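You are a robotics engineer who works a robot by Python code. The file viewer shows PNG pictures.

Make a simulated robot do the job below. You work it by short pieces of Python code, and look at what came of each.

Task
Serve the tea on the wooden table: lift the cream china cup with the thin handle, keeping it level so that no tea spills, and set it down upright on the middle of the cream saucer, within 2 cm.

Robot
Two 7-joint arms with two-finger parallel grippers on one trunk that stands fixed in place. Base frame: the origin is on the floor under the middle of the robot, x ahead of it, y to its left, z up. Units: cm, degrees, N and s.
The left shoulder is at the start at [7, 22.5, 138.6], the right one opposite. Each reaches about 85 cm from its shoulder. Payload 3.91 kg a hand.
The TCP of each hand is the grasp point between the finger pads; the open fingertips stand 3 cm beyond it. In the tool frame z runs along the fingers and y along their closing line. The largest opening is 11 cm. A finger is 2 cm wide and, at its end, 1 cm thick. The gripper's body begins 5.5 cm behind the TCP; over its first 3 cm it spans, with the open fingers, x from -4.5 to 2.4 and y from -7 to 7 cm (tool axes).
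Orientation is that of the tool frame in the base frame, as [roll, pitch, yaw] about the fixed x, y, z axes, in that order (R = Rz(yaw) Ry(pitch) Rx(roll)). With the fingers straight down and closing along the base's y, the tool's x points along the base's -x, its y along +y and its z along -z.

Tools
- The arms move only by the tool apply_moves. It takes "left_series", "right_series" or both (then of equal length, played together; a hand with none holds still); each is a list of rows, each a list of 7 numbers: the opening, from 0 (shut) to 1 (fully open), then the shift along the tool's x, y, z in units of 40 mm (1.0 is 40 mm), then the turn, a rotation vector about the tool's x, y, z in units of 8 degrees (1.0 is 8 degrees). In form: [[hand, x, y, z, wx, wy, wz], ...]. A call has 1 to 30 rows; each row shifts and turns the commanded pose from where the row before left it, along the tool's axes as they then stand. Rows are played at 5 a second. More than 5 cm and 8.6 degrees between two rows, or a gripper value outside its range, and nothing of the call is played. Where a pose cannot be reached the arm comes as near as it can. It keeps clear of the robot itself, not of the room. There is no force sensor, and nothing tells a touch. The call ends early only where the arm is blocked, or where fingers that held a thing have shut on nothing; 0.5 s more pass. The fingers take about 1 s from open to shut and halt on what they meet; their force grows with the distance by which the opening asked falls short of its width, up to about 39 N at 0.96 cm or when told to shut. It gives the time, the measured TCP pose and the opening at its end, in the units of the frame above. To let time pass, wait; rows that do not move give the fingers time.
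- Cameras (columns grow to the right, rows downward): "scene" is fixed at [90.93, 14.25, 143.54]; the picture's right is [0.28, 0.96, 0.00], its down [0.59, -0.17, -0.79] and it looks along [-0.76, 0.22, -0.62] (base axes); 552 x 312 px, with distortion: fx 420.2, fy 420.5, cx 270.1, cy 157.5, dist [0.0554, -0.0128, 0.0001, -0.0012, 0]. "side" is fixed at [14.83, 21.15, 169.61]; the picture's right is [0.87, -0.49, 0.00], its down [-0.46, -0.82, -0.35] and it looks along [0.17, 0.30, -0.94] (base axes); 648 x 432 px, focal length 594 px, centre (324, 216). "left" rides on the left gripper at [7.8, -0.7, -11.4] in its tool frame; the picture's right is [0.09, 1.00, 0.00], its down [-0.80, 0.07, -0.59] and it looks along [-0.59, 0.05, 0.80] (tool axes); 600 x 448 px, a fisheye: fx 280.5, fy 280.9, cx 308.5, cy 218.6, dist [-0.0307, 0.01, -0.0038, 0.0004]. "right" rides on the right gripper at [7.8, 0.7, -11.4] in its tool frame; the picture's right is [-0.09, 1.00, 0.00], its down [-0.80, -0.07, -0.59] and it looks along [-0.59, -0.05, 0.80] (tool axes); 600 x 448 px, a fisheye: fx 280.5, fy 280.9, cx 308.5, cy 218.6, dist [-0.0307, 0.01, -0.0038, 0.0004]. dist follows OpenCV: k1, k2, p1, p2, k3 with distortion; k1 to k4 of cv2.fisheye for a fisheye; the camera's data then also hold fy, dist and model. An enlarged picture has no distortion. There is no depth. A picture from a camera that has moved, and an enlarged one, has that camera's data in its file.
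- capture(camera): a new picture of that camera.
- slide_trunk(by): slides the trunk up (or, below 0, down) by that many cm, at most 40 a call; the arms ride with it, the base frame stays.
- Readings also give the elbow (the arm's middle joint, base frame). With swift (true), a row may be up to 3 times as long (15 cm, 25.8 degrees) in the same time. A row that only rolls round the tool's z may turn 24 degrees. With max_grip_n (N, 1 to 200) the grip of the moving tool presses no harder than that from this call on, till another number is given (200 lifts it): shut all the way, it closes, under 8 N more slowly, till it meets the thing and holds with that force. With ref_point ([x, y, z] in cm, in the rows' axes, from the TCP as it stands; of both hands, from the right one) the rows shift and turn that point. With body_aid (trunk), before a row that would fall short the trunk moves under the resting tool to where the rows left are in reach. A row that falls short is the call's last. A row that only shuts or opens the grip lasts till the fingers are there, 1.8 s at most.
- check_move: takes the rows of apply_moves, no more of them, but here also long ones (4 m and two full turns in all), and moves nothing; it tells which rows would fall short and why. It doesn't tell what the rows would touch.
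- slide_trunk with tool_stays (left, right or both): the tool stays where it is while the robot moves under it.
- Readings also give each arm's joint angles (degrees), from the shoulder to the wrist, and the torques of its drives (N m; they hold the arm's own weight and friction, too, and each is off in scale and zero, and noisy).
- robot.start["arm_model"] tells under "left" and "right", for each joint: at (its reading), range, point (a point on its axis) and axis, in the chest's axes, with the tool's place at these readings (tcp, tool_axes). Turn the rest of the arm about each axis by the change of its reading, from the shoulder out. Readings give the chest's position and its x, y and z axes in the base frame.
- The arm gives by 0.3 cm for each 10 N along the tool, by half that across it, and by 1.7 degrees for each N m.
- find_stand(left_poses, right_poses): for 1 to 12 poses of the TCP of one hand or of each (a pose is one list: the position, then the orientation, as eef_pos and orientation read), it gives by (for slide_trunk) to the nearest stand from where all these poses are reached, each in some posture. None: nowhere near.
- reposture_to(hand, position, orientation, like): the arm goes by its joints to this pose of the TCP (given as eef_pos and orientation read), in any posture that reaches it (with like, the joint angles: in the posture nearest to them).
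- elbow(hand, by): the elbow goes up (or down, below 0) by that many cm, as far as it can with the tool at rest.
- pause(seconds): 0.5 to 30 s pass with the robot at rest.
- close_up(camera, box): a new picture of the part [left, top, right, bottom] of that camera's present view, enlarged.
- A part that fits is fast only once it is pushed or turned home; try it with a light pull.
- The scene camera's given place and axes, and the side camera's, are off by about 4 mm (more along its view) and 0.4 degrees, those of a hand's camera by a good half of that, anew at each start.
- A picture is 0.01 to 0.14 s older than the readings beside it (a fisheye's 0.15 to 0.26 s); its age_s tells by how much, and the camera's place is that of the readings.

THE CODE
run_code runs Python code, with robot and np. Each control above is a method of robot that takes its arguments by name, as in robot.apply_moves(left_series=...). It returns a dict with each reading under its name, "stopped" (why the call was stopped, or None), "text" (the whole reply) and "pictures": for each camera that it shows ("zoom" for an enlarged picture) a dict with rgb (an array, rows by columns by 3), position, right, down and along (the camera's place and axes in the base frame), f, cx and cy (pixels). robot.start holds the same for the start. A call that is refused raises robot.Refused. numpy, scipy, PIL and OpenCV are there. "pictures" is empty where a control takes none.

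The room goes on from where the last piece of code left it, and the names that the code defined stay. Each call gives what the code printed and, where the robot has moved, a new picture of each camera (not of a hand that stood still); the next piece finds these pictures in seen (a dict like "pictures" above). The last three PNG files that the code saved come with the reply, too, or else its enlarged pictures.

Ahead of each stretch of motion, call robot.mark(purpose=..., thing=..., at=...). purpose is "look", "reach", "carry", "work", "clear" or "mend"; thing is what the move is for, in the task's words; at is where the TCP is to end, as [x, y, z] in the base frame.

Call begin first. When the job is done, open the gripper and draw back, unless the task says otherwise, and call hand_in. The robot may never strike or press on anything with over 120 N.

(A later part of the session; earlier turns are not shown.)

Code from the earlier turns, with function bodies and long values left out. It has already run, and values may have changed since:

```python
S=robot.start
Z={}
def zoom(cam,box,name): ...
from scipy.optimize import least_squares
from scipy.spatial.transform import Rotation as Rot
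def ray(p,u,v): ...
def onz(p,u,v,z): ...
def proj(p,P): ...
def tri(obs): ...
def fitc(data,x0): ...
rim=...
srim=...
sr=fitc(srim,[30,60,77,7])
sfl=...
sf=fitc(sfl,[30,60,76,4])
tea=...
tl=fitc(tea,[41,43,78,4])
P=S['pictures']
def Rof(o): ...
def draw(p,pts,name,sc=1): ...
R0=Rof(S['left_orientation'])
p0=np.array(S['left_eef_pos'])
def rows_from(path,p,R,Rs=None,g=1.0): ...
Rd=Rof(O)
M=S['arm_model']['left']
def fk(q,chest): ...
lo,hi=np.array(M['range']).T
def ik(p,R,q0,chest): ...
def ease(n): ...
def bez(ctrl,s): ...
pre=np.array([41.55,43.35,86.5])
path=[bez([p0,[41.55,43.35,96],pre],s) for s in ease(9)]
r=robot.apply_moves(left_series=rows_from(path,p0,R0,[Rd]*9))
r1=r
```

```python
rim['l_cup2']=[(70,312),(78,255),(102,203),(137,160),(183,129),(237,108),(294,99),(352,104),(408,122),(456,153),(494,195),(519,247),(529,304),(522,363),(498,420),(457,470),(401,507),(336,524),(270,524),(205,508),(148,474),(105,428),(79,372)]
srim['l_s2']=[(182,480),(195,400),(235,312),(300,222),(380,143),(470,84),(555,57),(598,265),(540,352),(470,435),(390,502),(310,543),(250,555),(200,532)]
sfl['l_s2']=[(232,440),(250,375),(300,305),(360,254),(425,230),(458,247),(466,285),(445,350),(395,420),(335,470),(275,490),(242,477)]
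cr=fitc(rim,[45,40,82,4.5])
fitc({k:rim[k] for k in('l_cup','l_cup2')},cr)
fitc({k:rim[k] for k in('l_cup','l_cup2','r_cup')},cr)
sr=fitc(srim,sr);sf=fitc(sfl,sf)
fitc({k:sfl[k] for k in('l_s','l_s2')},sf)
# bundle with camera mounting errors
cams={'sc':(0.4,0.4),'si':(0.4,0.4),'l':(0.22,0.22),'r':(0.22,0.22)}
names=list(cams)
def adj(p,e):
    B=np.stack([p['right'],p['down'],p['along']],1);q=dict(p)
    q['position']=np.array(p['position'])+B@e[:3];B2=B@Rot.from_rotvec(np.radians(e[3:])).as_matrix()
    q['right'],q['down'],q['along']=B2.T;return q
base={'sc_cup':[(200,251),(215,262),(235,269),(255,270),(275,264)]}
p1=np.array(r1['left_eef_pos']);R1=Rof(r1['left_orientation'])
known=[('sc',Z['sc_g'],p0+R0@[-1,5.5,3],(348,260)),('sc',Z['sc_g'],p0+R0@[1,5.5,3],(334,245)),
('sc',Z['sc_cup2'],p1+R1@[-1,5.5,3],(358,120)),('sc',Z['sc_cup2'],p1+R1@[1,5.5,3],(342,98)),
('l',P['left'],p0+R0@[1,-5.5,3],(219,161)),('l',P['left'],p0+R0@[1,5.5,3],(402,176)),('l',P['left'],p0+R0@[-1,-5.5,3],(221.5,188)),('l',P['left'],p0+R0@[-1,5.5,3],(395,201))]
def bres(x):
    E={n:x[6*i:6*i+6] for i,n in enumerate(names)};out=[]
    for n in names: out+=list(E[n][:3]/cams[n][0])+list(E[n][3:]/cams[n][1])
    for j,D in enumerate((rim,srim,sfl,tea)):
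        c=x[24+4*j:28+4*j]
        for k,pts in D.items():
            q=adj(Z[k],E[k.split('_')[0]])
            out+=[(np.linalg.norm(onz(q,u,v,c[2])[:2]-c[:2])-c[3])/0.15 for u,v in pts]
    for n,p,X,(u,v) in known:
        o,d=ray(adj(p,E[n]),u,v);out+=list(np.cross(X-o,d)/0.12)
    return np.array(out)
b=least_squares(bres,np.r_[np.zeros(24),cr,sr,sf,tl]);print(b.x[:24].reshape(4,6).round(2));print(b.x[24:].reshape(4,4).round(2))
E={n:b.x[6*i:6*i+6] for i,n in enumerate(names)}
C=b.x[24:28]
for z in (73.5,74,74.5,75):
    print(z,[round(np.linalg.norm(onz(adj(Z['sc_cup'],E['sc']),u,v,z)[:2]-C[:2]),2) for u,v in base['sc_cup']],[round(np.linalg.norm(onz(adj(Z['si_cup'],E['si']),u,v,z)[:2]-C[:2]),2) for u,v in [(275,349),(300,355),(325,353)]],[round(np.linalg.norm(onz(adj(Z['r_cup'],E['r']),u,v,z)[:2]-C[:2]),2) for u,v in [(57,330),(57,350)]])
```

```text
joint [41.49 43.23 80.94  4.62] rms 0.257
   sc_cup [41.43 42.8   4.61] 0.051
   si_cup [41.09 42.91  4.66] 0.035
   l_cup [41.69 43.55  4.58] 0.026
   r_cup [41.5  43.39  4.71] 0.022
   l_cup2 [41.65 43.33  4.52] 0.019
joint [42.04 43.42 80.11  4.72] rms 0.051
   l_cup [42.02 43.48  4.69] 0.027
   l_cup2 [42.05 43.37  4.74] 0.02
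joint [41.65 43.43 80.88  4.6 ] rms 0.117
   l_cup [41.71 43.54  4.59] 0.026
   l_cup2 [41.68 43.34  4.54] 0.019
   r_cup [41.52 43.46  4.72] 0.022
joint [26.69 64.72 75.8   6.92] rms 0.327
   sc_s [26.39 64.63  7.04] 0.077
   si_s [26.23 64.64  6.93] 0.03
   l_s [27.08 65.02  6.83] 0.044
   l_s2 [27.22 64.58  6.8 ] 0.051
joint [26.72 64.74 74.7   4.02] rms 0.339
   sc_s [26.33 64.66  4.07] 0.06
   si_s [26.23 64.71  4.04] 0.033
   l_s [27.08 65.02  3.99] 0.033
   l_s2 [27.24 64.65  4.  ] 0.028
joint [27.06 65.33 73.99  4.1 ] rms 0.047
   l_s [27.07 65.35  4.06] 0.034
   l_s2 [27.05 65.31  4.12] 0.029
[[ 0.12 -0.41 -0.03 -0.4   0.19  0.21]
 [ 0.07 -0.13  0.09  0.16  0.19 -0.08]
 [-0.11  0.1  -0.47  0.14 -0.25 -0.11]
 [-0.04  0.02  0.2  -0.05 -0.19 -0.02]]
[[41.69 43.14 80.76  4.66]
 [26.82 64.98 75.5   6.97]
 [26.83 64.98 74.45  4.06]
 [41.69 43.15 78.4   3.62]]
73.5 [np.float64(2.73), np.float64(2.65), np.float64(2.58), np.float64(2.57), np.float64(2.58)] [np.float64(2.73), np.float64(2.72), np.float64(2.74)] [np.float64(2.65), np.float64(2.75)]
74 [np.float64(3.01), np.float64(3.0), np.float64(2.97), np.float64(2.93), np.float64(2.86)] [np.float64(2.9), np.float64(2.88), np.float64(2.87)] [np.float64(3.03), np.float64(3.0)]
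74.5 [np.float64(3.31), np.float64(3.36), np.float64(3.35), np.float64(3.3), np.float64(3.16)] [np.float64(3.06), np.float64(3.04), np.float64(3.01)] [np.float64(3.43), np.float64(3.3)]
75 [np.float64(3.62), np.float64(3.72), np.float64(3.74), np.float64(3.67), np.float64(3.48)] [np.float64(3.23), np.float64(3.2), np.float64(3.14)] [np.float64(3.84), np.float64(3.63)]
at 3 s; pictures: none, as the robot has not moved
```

```python
tgt=np.array([41.78,43.27,80.0])
path=[bez([p1,[tgt[0],tgt[1],85],[tgt[0],tgt[1],83],tgt],s) for s in ease(6)]
robot.mark(purpose='reach',thing='cream china cup',at=tgt.tolist())
r2=robot.apply_moves(left_series=rows_from(path,p1,Rd));print(r2['text'])
zoom('scene',[295,185,395,280],'sc_cup3');zoom('left',[190,120,440,280],'l_cup3')
```

```text
clock: 4.7
left_eef_pos: [41.74, 43.38, 79.91]
left_orientation: [-179.9, -0.1, 179.9]
left_finger_gap: 11.01
left_joint angles: [23.2, 50.6, -44.8, 60.8, -58.5, -23.6, 77.0]
left_joint torques: [12.72, 8.28, 6.66, 3.66, -0.03, 0.13, -0.04]
left_elbow: [16.22, 44.75, 120.44]
right_eef_pos: [37.24, 4.24, 103.81]
right_orientation: [-179.9, -0.1, -180.0]
right_finger_gap: 10.99
right_joint angles: [6.8, -5.9, -41.2, 106.6, 0.1, -115.5, 41.5]
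right_joint torques: [8.73, -6.71, -0.32, 7.23, 0.04, 0.06, 0.0]
right_elbow: [12.22, -18.21, 109.32]
left joints allow a turn about the tool's z of: [290.0, -340.0]
trunk travel left (down, up): [-88.1, 5.9]
chest position: [0.43, 0.28, 138.56]
chest axes: [[1.0, 0.0, -0.003], [0.0, 1.0, -0.0022], [0.003, 0.0022, 1.0]]
sc_cup3 {'position': array([ 90.93,  14.25, 143.54]), 'right': array([0.2785, 0.9604, 0.    ]), 'down': array([ 0.5922, -0.1717, -0.7872]), 'along': array([-0.7561,  0.2193, -0.6166]), 'f': 1399.1, 'cx': 27.4, 'cy': -91.2, 'age_s': 0.021, 'rgb': (315, 552, 3)}
l_cup3 {'position': array([34.02, 42.78, 91.43]), 'right': array([-0.0865,  0.9962, -0.002 ]), 'down': array([0.8022, 0.0709, 0.5928]), 'along': array([ 0.5907,  0.0497, -0.8054]), 'f': 592.1, 'cx': 281.6, 'cy': 347.2, 'age_s': 0.217, 'rgb': (600, 600, 3)}
at 5 s; pictures: scene, left, side, sc_cup3.png, l_cup3.png
```

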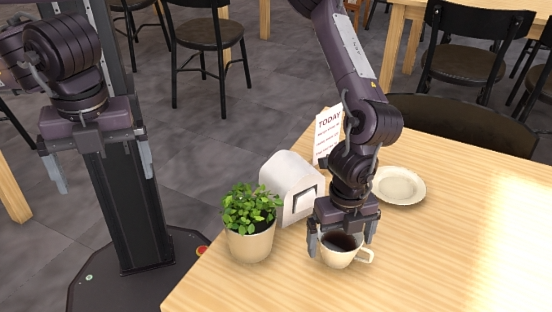

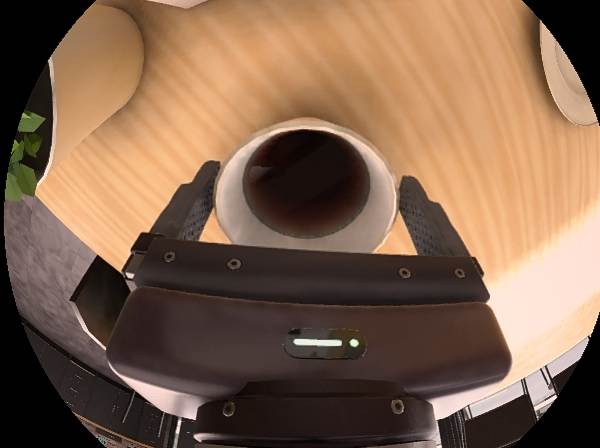

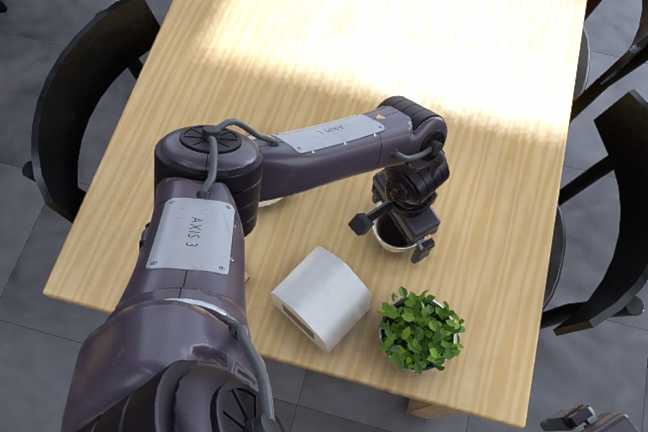

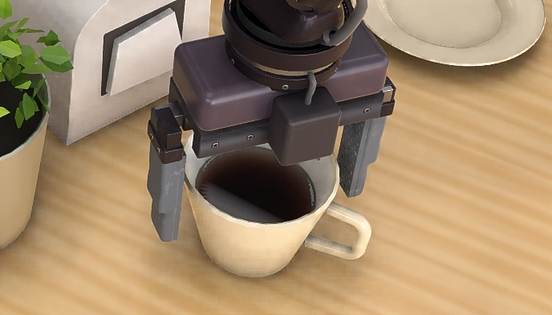

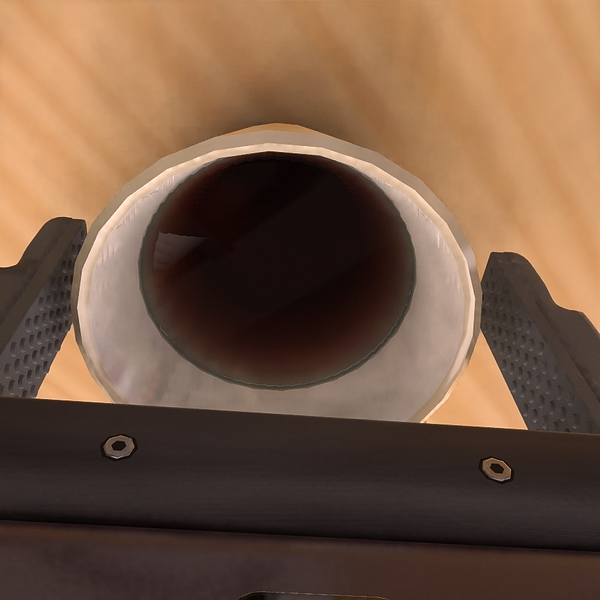

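```python
rim['l_cup3']=[(71,305),(74,262),(91,221),(123,185),(166,157),(217,138),(272,130),(327,137),(378,154),(422,182),(455,217),(476,258),(482,302),(474,348),(451,392),(81,349),(104,391)]
def fit1(k,pts,rad):
    q=adj(Z[k],E[k.split('_')[0]])
    r=least_squares(lambda c:[np.linalg.norm(onz(q,u,v,c[2])[:2]-c[:2])-rad for u,v in pts],[41,43,80]);return r.x.round(2),np.sqrt(np.mean(r.fun**2)).round(3)
for k in rim: print(k,fit1(k,rim[k],4.66))
```

```text
sc_cup (array([41.07, 43.46, 79.96]), np.float64(0.053))
si_cup (array([41.62, 43.07, 81.01]), np.float64(0.037))
l_cup (array([41.67, 43.19, 80.76]), np.float64(0.028))
r_cup (array([41.62, 42.89, 80.98]), np.float64(0.022))
l_cup2 (array([41.68, 43.13, 80.81]), np.float64(0.02))
l_cup3 (array([41.71, 43.13, 80.63]), np.float64(0.024))
at 5 s; pictures: none, as the robot has not moved
```

```python
robot.mark(purpose='reach',thing='cream china cup',at=[41.74,43.23,79.9])
rows=[[0.93,0,-0.035,0,0,0,0],[0.87,0,0,0,0,0,0],[0,0,0,0,0,0,0]]
r3=robot.apply_moves(left_series=rows,max_grip_n=15);print(r3['text'])
zoom('scene',[295,185,395,280],'sc_cup4');zoom('left',[190,120,440,280],'l_cup4')
```

```text
clock: 6.2
left_eef_pos: [41.74, 43.29, 79.99]
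left_orientation: [-180.0, 0.1, 179.9]
left_finger_gap: 9.24
left_joint angles: [23.0, 50.6, -44.8, 61.1, -58.1, -23.9, 77.1]
left_joint torques: [12.94, 8.69, 6.05, 3.21, -0.16, -0.07, -0.01]
left_elbow: [16.05, 44.63, 120.61]
right_eef_pos: [37.23, 4.23, 103.82]
right_orientation: [-179.9, -0.1, -180.0]
right_finger_gap: 10.99
right_joint angles: [6.9, -5.9, -41.2, 106.6, 0.1, -115.5, 41.5]
right_joint torques: [8.99, -6.93, -0.03, 7.02, 0.06, 0.13, -0.01]
right_elbow: [12.22, -18.21, 109.32]
left joints allow a turn about the tool's z of: [290.0, -340.0]
trunk travel left (down, up): [-88.1, 5.9]
chest position: [0.42, 0.25, 138.56]
chest axes: [[1.0, -0.0001, -0.0029], [0.0001, 1.0, -0.002], [0.0029, 0.002, 1.0]]
sc_cup4 {'position': array([ 90.93,  14.25, 143.54]), 'right': array([0.2785, 0.9604, 0.    ]), 'down': array([ 0.5922, -0.1717, -0.7872]), 'along': array([-0.7561,  0.2193, -0.6166]), 'f': 1399.1, 'cx': 27.4, 'cy': -91.2, 'age_s': 0.032, 'rgb': (315, 552, 3)}
l_cup4 {'position': array([34.07, 42.57, 91.33]), 'right': array([-8.660e-02,  9.962e-01,  6.000e-04]), 'down': array([0.7999, 0.0692, 0.596 ]), 'along': array([ 0.5938,  0.0521, -0.803 ]), 'f': 592.1, 'cx': 281.6, 'cy': 347.2, 'age_s': 0.228, 'rgb': (600, 600, 3)}
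at 6 s; pictures: scene, left, side, sc_cup4.png, l_cup4.png
```

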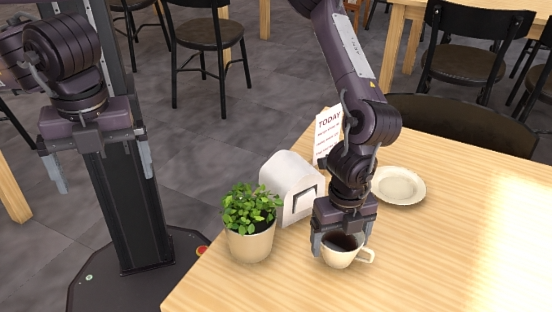

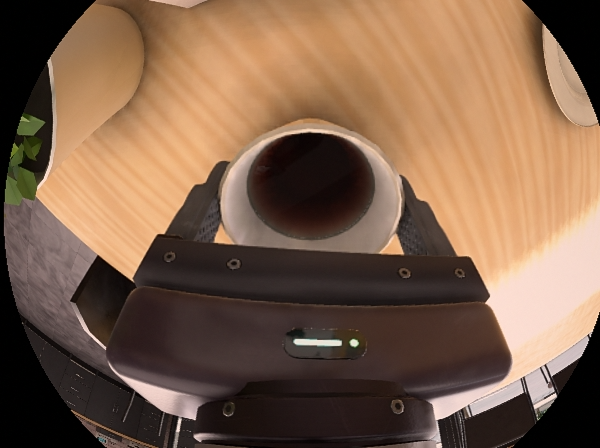

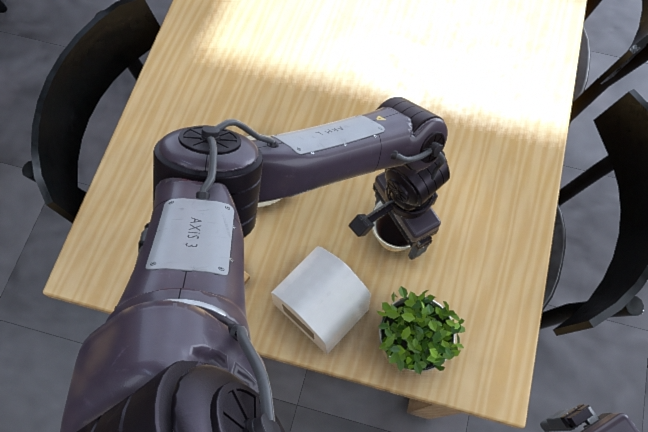

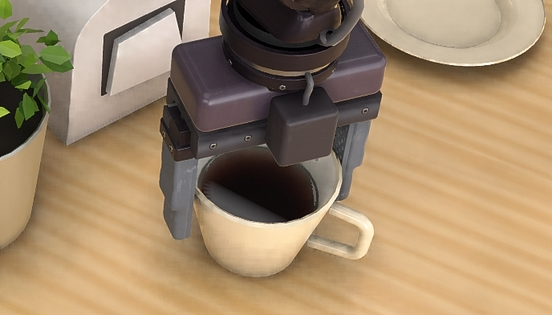

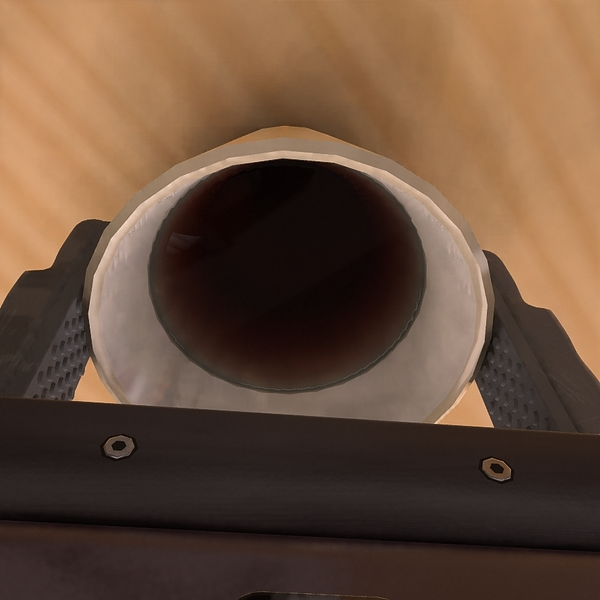

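```python
p3=np.array(r3['left_eef_pos'])
robot.mark(purpose='carry',thing='cream china cup',at=[26.8,65.0,80.6])
path=[p3+np.array([0,0,4.5])*s for s in ease(6)]
r4=robot.apply_moves(left_series=rows_from(path,p3,Rd,g=0.0));print(r4['text'])
zoom('scene',[295,175,395,270],'sc_cup5');zoom('left',[190,120,440,280],'l_cup5');zoom('right',[505,100,585,180],'r_cup5')
```

```text
clock: 7.7
left_eef_pos: [41.71, 43.46, 84.56]
left_orientation: [-180.0, 0.0, 179.9]
left_finger_gap: 9.23
left_joint angles: [22.1, 55.9, -41.6, 70.8, -64.5, -24.6, 83.7]
left_joint torques: [13.68, 8.96, 8.1, 3.77, -0.07, 0.33, -0.1]
left_elbow: [15.27, 46.5, 122.29]
right_eef_pos: [37.25, 4.25, 103.81]
right_orientation: [-179.9, -0.1, -180.0]
right_finger_gap: 10.99
right_joint angles: [6.8, -5.9, -41.2, 106.6, 0.1, -115.5, 41.4]
right_joint torques: [9.26, -6.56, -0.1, 7.41, 0.04, 0.03, 0.0]
right_elbow: [12.22, -18.21, 109.32]
left joints allow a turn about the tool's z of: [280.0, -350.0]
trunk travel left (down, up): [-88.1, 5.9]
chest position: [0.46, 0.32, 138.56]
chest axes: [[1.0, 0.0, -0.0032], [0.0, 1.0, -0.0025], [0.0032, 0.0025, 1.0]]
sc_cup5 {'position': array([ 90.93,  14.25, 143.54]), 'right': array([0.2785, 0.9604, 0.    ]), 'down': array([ 0.5922, -0.1717, -0.7872]), 'along': array([-0.7561,  0.2193, -0.6166]), 'f': 1397.9, 'cx': 27.7, 'cy': -58.1, 'age_s': 0.026, 'rgb': (315, 552, 3)}
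l_cup5 {'position': array([34.01, 42.73, 95.86]), 'right': array([-0.0875,  0.9962,  0.    ]), 'down': array([0.8012, 0.0704, 0.5944]), 'along': array([ 0.592 ,  0.0521, -0.8042]), 'f': 592.1, 'cx': 281.6, 'cy': 347.2, 'age_s': 0.222, 'rgb': (600, 600, 3)}
r_cup5 {'position': array([ 29.69,   4.96, 115.22]), 'right': array([ 0.0875,  0.9962, -0.0018]), 'down': array([ 0.8018, -0.0695,  0.5935]), 'along': array([ 0.5911, -0.0534, -0.8048]), 'f': 627.7, 'cx': -544.6, 'cy': 598.4, 'age_s': 0.188, 'rgb': (600, 600, 3)}
at 8 s; pictures: scene, left, side, sc_cup5.png, l_cup5.png, r_cup5.png
```

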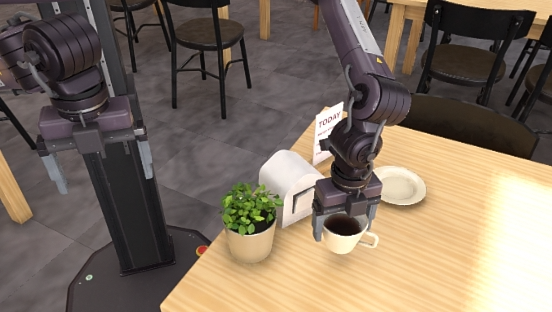

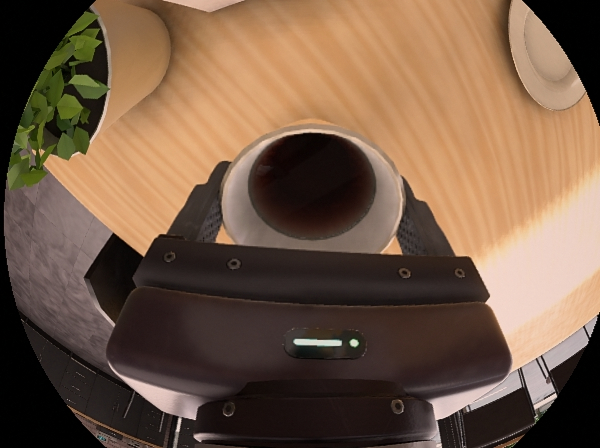

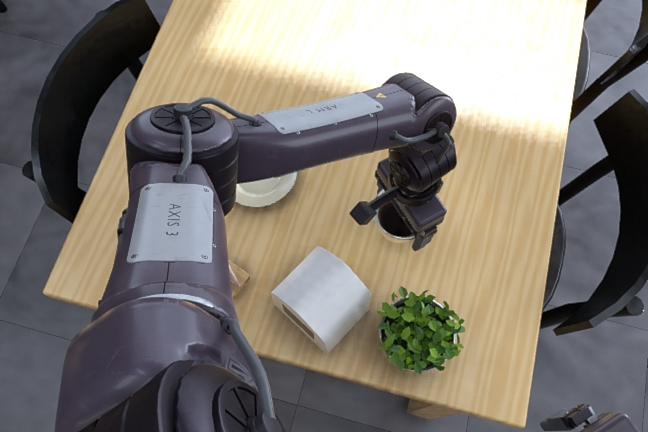

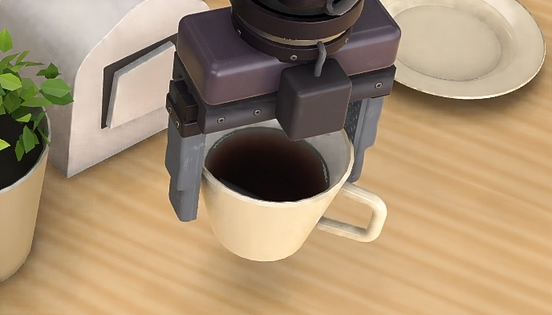

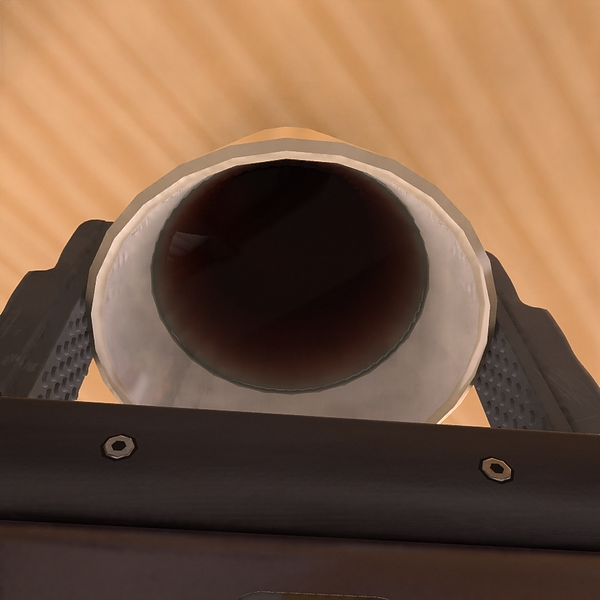

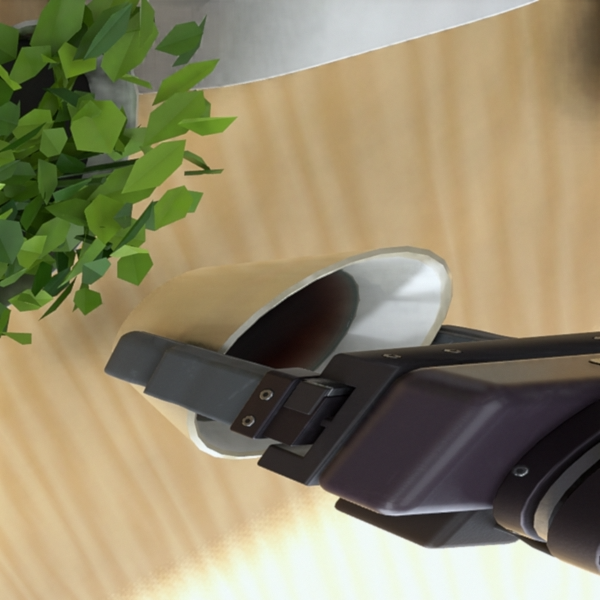

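```python
p4=np.array(r4['left_eef_pos'])
def mj(n):
    t=np.arange(1,n+1)/n; return t**3*(10-15*t+6*t*t)
end=np.array([26.8,65.0,83.0])
path=[bez([p4,[38.5,51,85],[31,60,85],end],s) for s in mj(17)]
rows=rows_from(path,p4,Rd,g=0.0)
c=robot.check_move(left_series=rows);print(c['text'])
if 'every row is in reach' in c['text']:
    robot.mark(purpose='carry',thing='cream china cup',at=[26.8,65.0,80.6])
    r5=robot.apply_moves(left_series=rows);print(r5['text'])
    zoom('scene',[350,130,450,215],'sc_6');zoom('left',[170,70,460,280],'l_6')
```

```text
every row is in reach
clock: 11.5
left_eef_pos: [26.96, 64.78, 82.94]
left_orientation: [-179.9, 0.0, 179.9]
left_finger_gap: 9.23
left_joint angles: [4.2, 71.0, -40.2, 52.2, -50.2, 4.7, 61.4]
left_joint torques: [8.53, 15.72, 5.87, -0.52, -0.21, 0.3, -0.05]
left_elbow: [9.05, 50.51, 127.62]
right_eef_pos: [37.44, 4.3, 103.93]
right_orientation: [-179.9, -0.1, -180.0]
right_finger_gap: 10.99
right_joint angles: [6.8, -5.9, -41.0, 106.6, 0.1, -115.5, 41.3]
right_joint torques: [8.87, -6.58, -0.17, 7.15, 0.07, 0.01, -0.02]
right_elbow: [12.22, -18.21, 109.32]
left joints allow a turn about the tool's z of: [260.0, -360.0]
trunk travel left (down, up): [-88.1, 5.9]
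chest position: [0.3, 0.42, 138.64]
chest axes: [[1.0, 0.0, -0.0026], [0.0, 1.0, -0.0033], [0.0026, 0.0033, 1.0]]
sc_6 {'position': array([ 90.93,  14.25, 143.54]), 'right': array([0.2785, 0.9604, 0.    ]), 'down': array([ 0.5922, -0.1717, -0.7872]), 'along': array([-0.7561,  0.2193, -0.6166]), 'f': 1559.9, 'cx': -203.2, 'cy': 101.7, 'age_s': 0.045, 'rgb': (315, 552, 3)}
l_6 {'position': array([19.22, 64.2 , 94.35]), 'right': array([-0.0867,  0.9963, -0.0024]), 'down': array([0.8005, 0.0711, 0.595 ]), 'along': array([ 0.593 ,  0.0498, -0.8036]), 'f': 459.6, 'cx': 282.8, 'cy': 397.5, 'age_s': 0.207, 'rgb': (600, 600, 3)}
at 12 s; pictures: scene, left, side, sc_6.png, l_6.png
```

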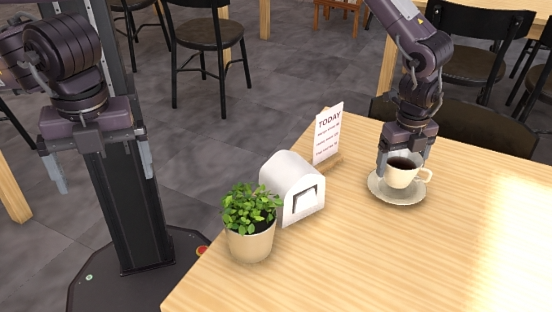

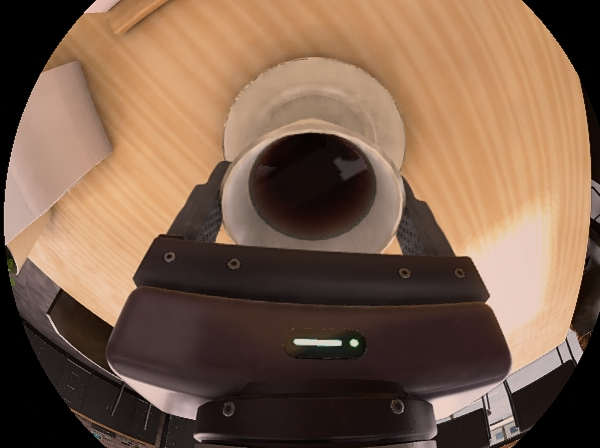

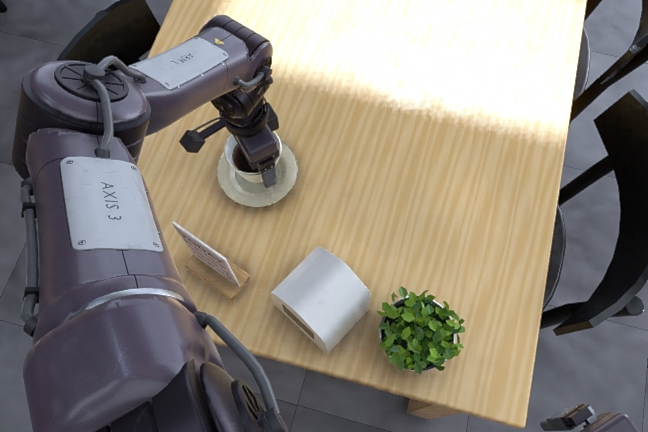

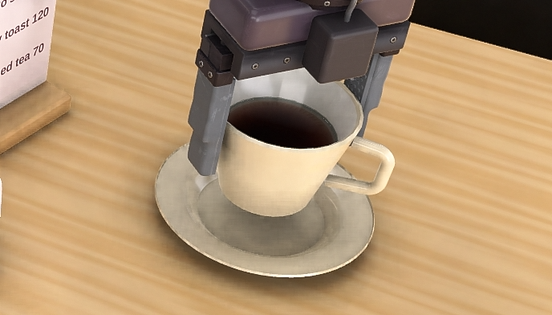

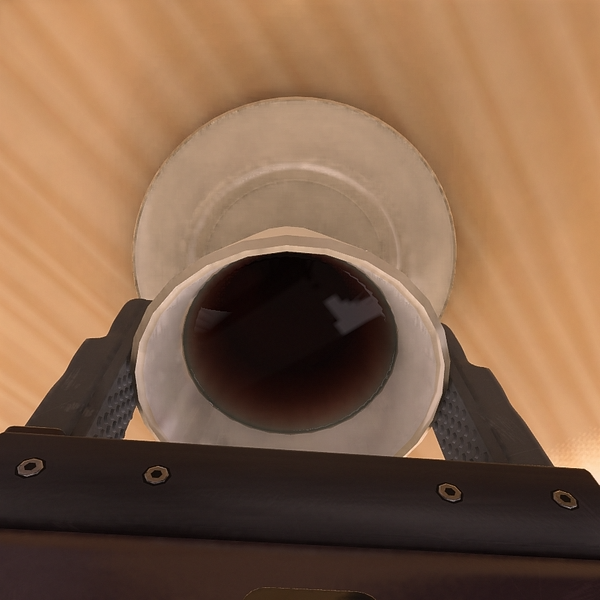

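```python
print('saucer',fit1('l_6',[(138,293),(133,250),(143,200),(175,150),(230,110),(295,97),(355,108),(410,143),(445,195),(457,250),(450,295)],6.97))
print('cup',fit1('l_6',[(132,360),(141,318),(163,285),(200,258),(243,241),(288,236),(332,240),(374,255),(410,279),(436,310),(449,350),(446,390),(427,432),(140,407)],4.66))
print('floor',fit1('l_6',[(213,232),(228,205),(258,186),(295,179),(335,188),(365,213),(379,245)],4.06))
print('cup scene',fit1('sc_6',[(228,124),(250,139),(280,149),(310,150),(340,141),(358,125),(363,108),(355,90)],4.66))
```

```text
saucer (array([23.42, 58.66, 94.78]), np.float64(0.0))
cup (array([21.45, 60.1 , 94.78]), np.float64(0.0))
floor (array([21.56, 60.9 , 94.78]), np.float64(0.0))
cup scene (array([ 93.34,  10.56, 143.88]), np.float64(0.0))
at 12 s; pictures: none, as the robot has not moved
```

```python
def fit1(k,pts,rad,x0):
    q=adj(Z[k],E[k.split('_')[0]])
    r=least_squares(lambda c:[np.linalg.norm(onz(q,u,v,c[2])[:2]-c[:2])-rad for u,v in pts],x0,bounds=(np.array(x0)-3,np.array(x0)+3));return r.x.round(2),np.sqrt(np.mean(r.fun**2)).round(3)
print('saucer',fit1('l_6',[(138,293),(133,250),(143,200),(175,150),(230,110),(295,97),(355,108),(410,143),(445,195),(457,250),(450,295)],6.97,[26.8,65,75.5]))
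print('cup',fit1('l_6',[(132,360),(141,318),(163,285),(200,258),(243,241),(288,236),(332,240),(374,255),(410,279),(436,310),(449,350),(446,390),(427,432),(140,407)],4.66,[26.8,65,83.6]))
print('floor',fit1('l_6',[(213,232),(228,205),(258,186),(295,179),(335,188),(365,213),(379,245)],4.06,[26.8,65,74.5]))
```

```text
saucer (array([27.01, 65.12, 75.57]), np.float64(0.014))
cup (array([27.03, 64.89, 83.61]), np.float64(0.026))
floor (array([27.  , 65.1 , 74.11]), np.float64(0.029))
at 12 s; pictures: none, as the robot has not moved
```

```python
p5=np.array(r5['left_eef_pos'])
end=np.array([26.94,64.98,80.35])
robot.mark(purpose='carry',thing='cream china cup',at=end.tolist())
s=[0.08,0.27,0.52,0.73,0.87,0.95,1.0]
path=[p5+(end-p5)*a for a in s]
r6=robot.apply_moves(left_series=rows_from(path,p5,Rd,g=0.0));print(r6['text'])
zoom('scene',[350,130,450,215],'sc_7');zoom('left',[170,70,460,280],'l_7')
```

```text
clock: 13.1
left_eef_pos: [26.98, 65.23, 80.42]
left_orientation: [-180.0, 0.1, 179.9]
left_finger_gap: 9.23
left_joint angles: [9.5, 65.3, -42.8, 42.8, -50.2, 4.4, 55.8]
left_joint torques: [7.95, 13.72, 4.24, -0.66, -0.27, 0.29, -0.1]
left_elbow: [10.45, 49.23, 125.11]
right_eef_pos: [37.42, 4.26, 103.93]
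right_orientation: [-179.9, -0.1, -180.0]
right_finger_gap: 10.99
right_joint angles: [6.8, -5.9, -41.0, 106.6, 0.1, -115.5, 41.3]
right_joint torques: [9.01, -6.84, -0.17, 7.12, 0.06, 0.08, 0.06]
right_elbow: [12.22, -18.21, 109.32]
left joints allow a turn about the tool's z of: [280.0, -360.0]
trunk travel left (down, up): [-88.1, 5.9]
chest position: [0.42, 0.35, 138.51]
chest axes: [[1.0, 0.0, -0.0025], [0.0, 1.0, -0.0029], [0.0025, 0.0029, 1.0]]
sc_7 {'position': array([ 90.93,  14.25, 143.54]), 'right': array([0.2785, 0.9604, 0.    ]), 'down': array([ 0.5922, -0.1717, -0.7872]), 'along': array([-0.7561,  0.2193, -0.6166]), 'f': 1559.9, 'cx': -203.2, 'cy': 101.7, 'age_s': 0.039, 'rgb': (315, 552, 3)}
l_7 {'position': array([19.24, 64.56, 91.89]), 'right': array([-8.730e-02,  9.962e-01,  7.000e-04]), 'down': array([0.7999, 0.0696, 0.5961]), 'along': array([ 0.5938,  0.0525, -0.8029]), 'f': 459.6, 'cx': 282.8, 'cy': 397.5, 'age_s': 0.235, 'rgb': (600, 600, 3)}
at 13 s; pictures: scene, left, side, sc_7.png, l_7.png
```

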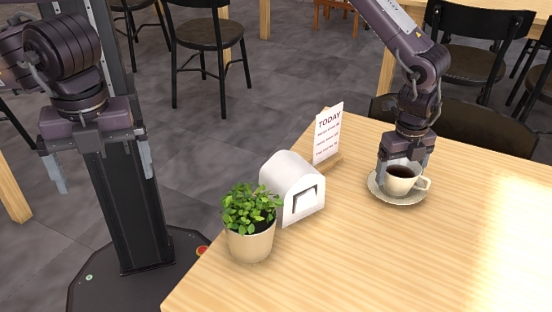

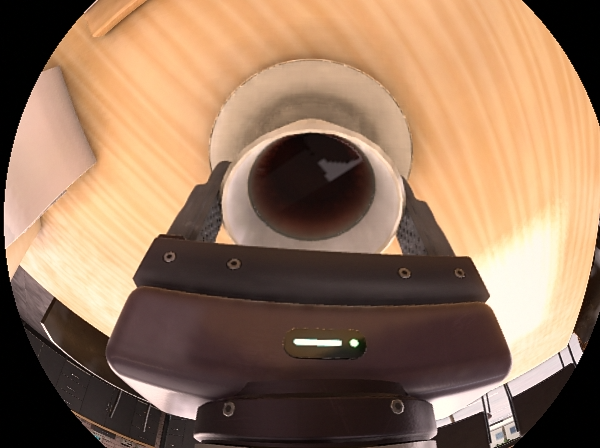

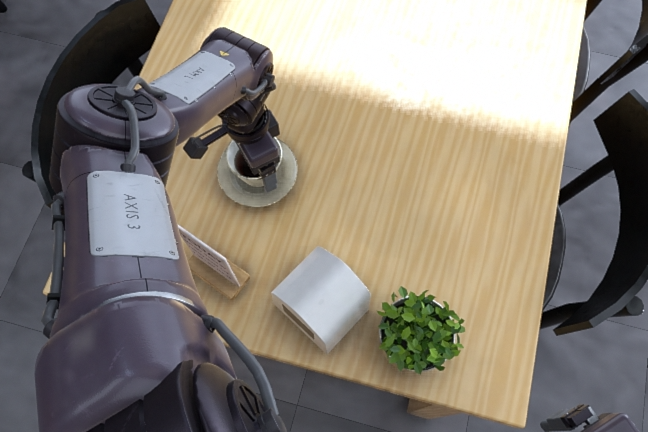

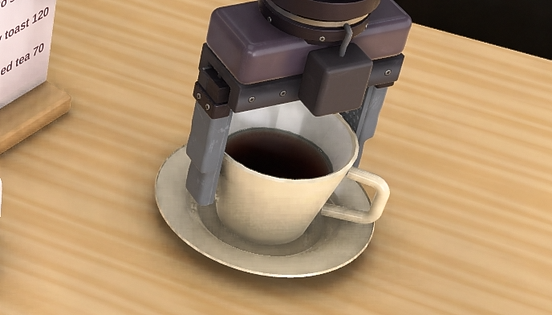

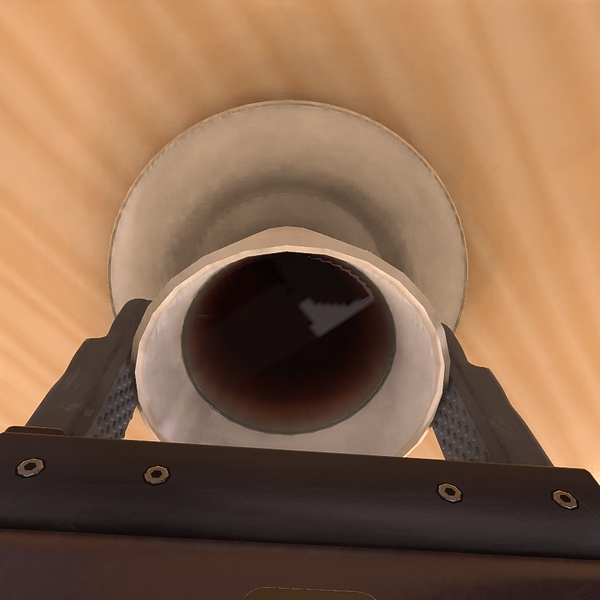

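```python
robot.mark(purpose='clear',thing='cream china cup',at=[26.98,65.2,80.2])
rows=[[0,0,0,0.05,0,0,0],[0.86,0,0,0,0,0,0],[0.93,0,0,0,0,0,0],[1,0,0,0,0,0,0]]
r7=robot.apply_moves(left_series=rows);print(r7['text'])
zoom('scene',[350,130,450,215],'sc_8');zoom('left',[170,70,460,280],'l_8')
```

```text
clock: 14.8
left_eef_pos: [27.03, 65.07, 80.05]
left_orientation: [-179.8, 0.0, 179.9]
left_finger_gap: 11.02
left_joint angles: [10.6, 64.3, -43.4, 41.0, -50.5, 4.6, 54.9]
left_joint torques: [7.51, 14.35, 4.91, -0.15, -0.07, 0.19, -0.08]
left_elbow: [11.06, 48.7, 124.82]
right_eef_pos: [37.43, 4.28, 103.94]
right_orientation: [-179.9, -0.1, -180.0]
right_finger_gap: 10.99
right_joint angles: [6.8, -5.9, -41.0, 106.6, 0.1, -115.5, 41.3]
right_joint torques: [8.18, -6.53, -0.14, 7.5, 0.01, 0.04, -0.04]
right_elbow: [12.22, -18.21, 109.32]
left joints allow a turn about the tool's z of: [280.0, -350.0]
trunk travel left (down, up): [-88.1, 5.9]
chest position: [0.41, 0.34, 138.5]
chest axes: [[1.0, 0.0, -0.0024], [0.0, 1.0, -0.0028], [0.0024, 0.0028, 1.0]]
sc_8 {'position': array([ 90.93,  14.25, 143.54]), 'right': array([0.2785, 0.9604, 0.    ]), 'down': array([ 0.5922, -0.1717, -0.7872]), 'along': array([-0.7561,  0.2193, -0.6166]), 'f': 1559.9, 'cx': -203.2, 'cy': 101.7, 'age_s': 0.033, 'rgb': (315, 552, 3)}
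l_8 {'position': array([19.32, 64.52, 91.57]), 'right': array([-0.0862,  0.9963, -0.0017]), 'down': array([0.8023, 0.0704, 0.5927]), 'along': array([ 0.5906,  0.0498, -0.8054]), 'f': 459.6, 'cx': 282.8, 'cy': 397.5, 'age_s': 0.228, 'rgb': (600, 600, 3)}
at 15 s; pictures: scene, left, side, sc_8.png, l_8.png
```

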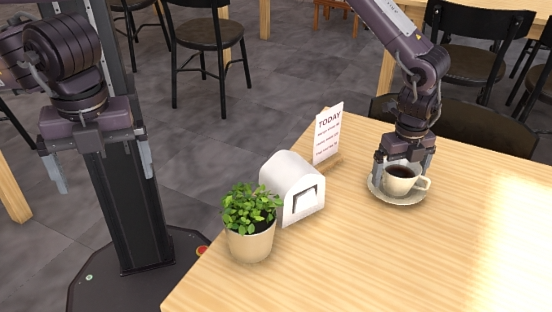

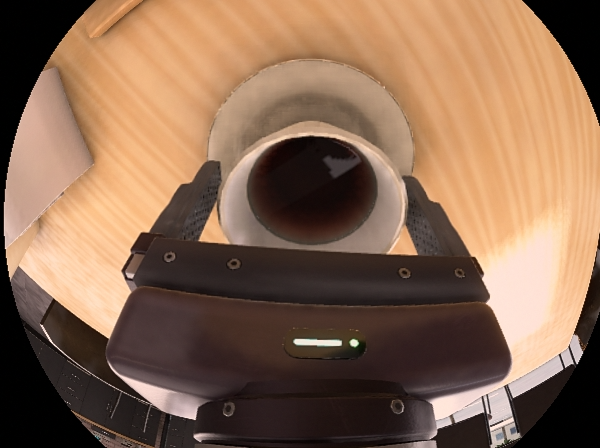

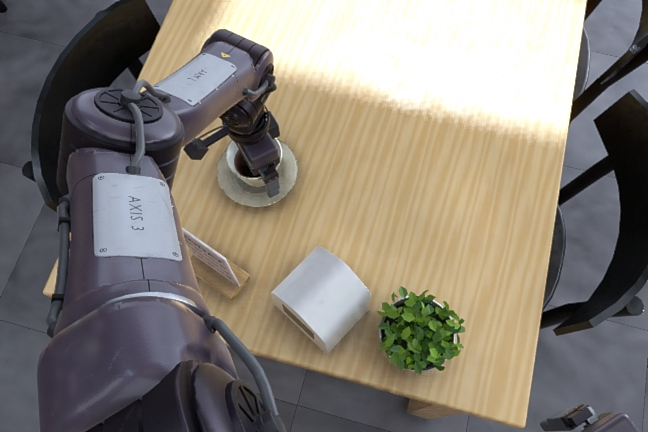

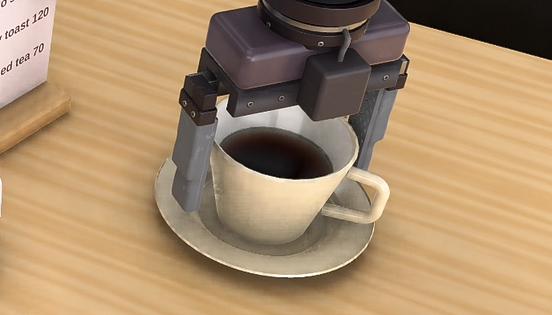

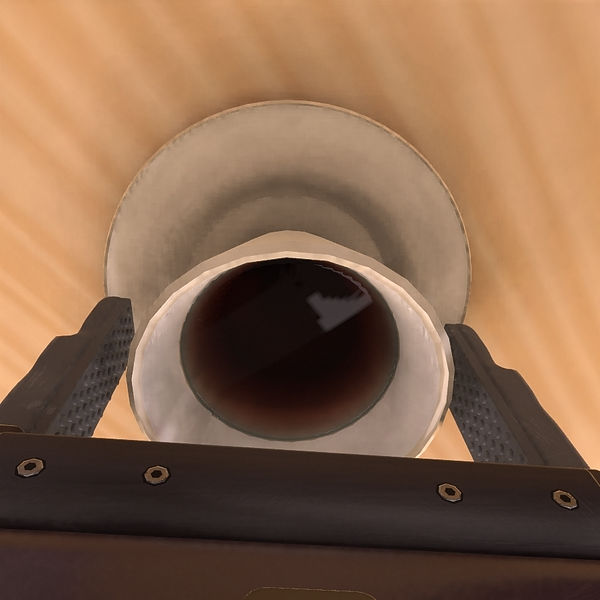

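```python
p7=np.array(r7['left_eef_pos']);end=p7+[0,0,17]
robot.mark(purpose='clear',thing='cream china cup',at=end.round(1).tolist())
r8=robot.apply_moves(left_series=rows_from([p7+(end-p7)*a for a in ease(9)],p7,Rd,g=1.0));print(r8['text'])
zoom('scene',[350,140,450,215],'sc_9');zoom('left',[240,35,385,175],'l_9');zoom('scene',[200,90,480,300],'sc_all')
```

```text
clock: 16.9
left_eef_pos: [26.97, 65.0, 97.26]
left_orientation: [-179.9, 0.0, 180.0]
left_finger_gap: 11.02
left_joint angles: [-4.8, 101.6, -45.1, 81.1, -41.4, 18.3, 84.9]
left_joint torques: [7.07, 14.5, 5.95, -2.41, -0.21, 0.36, -0.11]
left_elbow: [8.43, 52.29, 143.34]
right_eef_pos: [37.42, 4.28, 103.92]
right_orientation: [-179.9, -0.1, -180.0]
right_finger_gap: 10.99
right_joint angles: [6.8, -5.9, -41.0, 106.5, 0.1, -115.4, 41.3]
right_joint torques: [8.89, -7.1, 0.11, 7.3, 0.04, 0.03, -0.06]
right_elbow: [11.9, -17.86, 109.35]
left joints allow a turn about the tool's z of: [300.0, -90.0]
trunk travel left (down, up): [-88.1, 5.9]
chest position: [0.32, 0.37, 138.6]
chest axes: [[1.0, 0.0, -0.0023], [0.0, 1.0, -0.0028], [0.0023, 0.0028, 1.0]]
sc_9 {'position': array([ 90.93,  14.25, 143.54]), 'right': array([0.2785, 0.9604, 0.    ]), 'down': array([ 0.5922, -0.1717, -0.7872]), 'along': array([-0.7561,  0.2193, -0.6166]), 'f': 1768.2, 'cx': -267.3, 'cy': 73.3, 'age_s': 0.025, 'rgb': (315, 552, 3)}
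l_9 {'position': array([ 19.29,  64.49, 108.48]), 'right': array([-0.0865,  0.9963, -0.003 ]), 'down': array([0.8023, 0.0714, 0.5926]), 'along': array([ 0.5906,  0.0488, -0.8055]), 'f': 923.7, 'cx': 282.6, 'cy': 744.4, 'age_s': 0.22, 'rgb': (600, 600, 3)}
sc_all {'position': array([ 90.93,  14.25, 143.54]), 'right': array([0.2785, 0.9604, 0.    ]), 'down': array([ 0.5922, -0.1717, -0.7872]), 'along': array([-0.7561,  0.2193, -0.6166]), 'f': 633.4, 'cx': 172.2, 'cy': 101.3, 'age_s': 0.025, 'rgb': (315, 552, 3)}
at 17 s; pictures: scene, left, side, sc_9.png, l_9.png, sc_all.png
```

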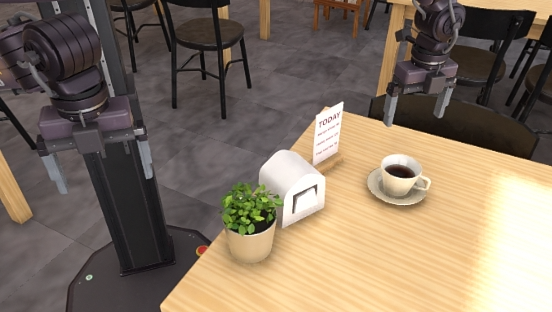

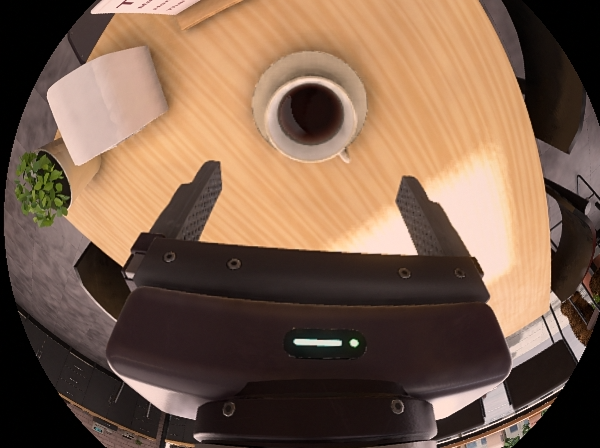

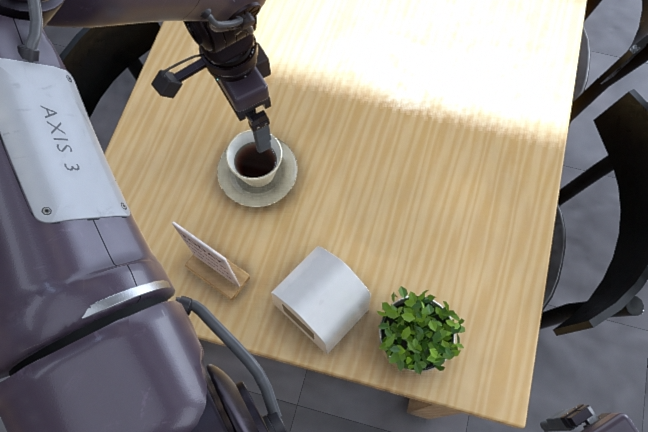

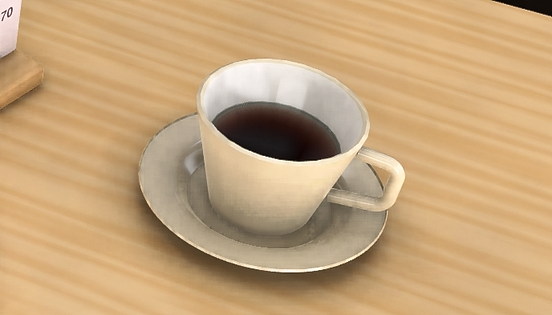

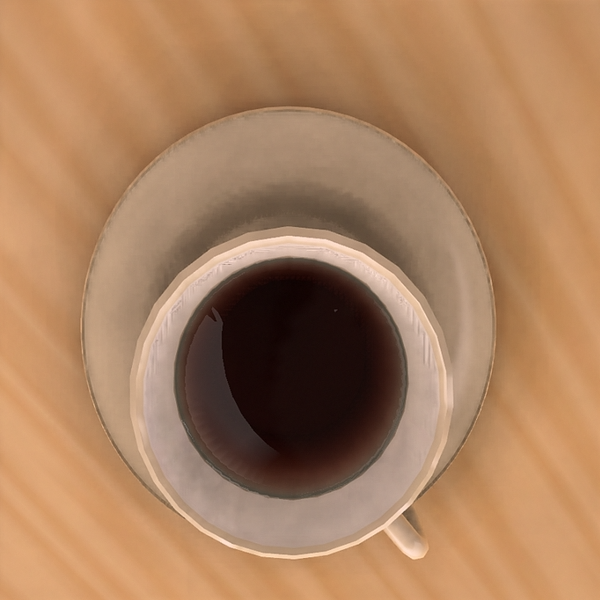

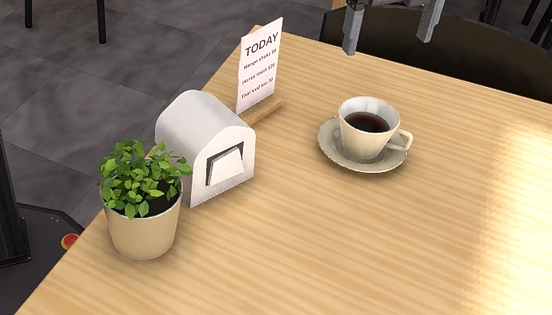

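```python
print('saucer',fit1('l_9',[(160,500),(105,430),(81,330),(100,235),(165,150),(288,106),(400,142),(465,215),(495,320),(480,410),(430,487)],6.97,[26.8,65,75.5]))
print('cup',fit1('l_9',[(130,385),(151,308),(211,248),(291,227),(371,248),(429,304),(453,385),(434,468),(376,534),(294,559),(210,536),(150,470)],4.66,[26.8,65,81]))
print('tea',fit1('l_9',[(174,380),(205,297),(290,257),(372,292),(408,378),(375,461),(292,499),(210,464)],3.62,[26.8,65,79]))
```

```text
saucer (array([26.97, 64.95, 75.79]), np.float64(0.013))
cup (array([27.05, 65.08, 81.58]), np.float64(0.021))
tea (array([27.09, 65.08, 79.07]), np.float64(0.015))
at 17 s; pictures: none, as the robot has not moved
```

Request:
hand_in()

```text
Handed in.
```

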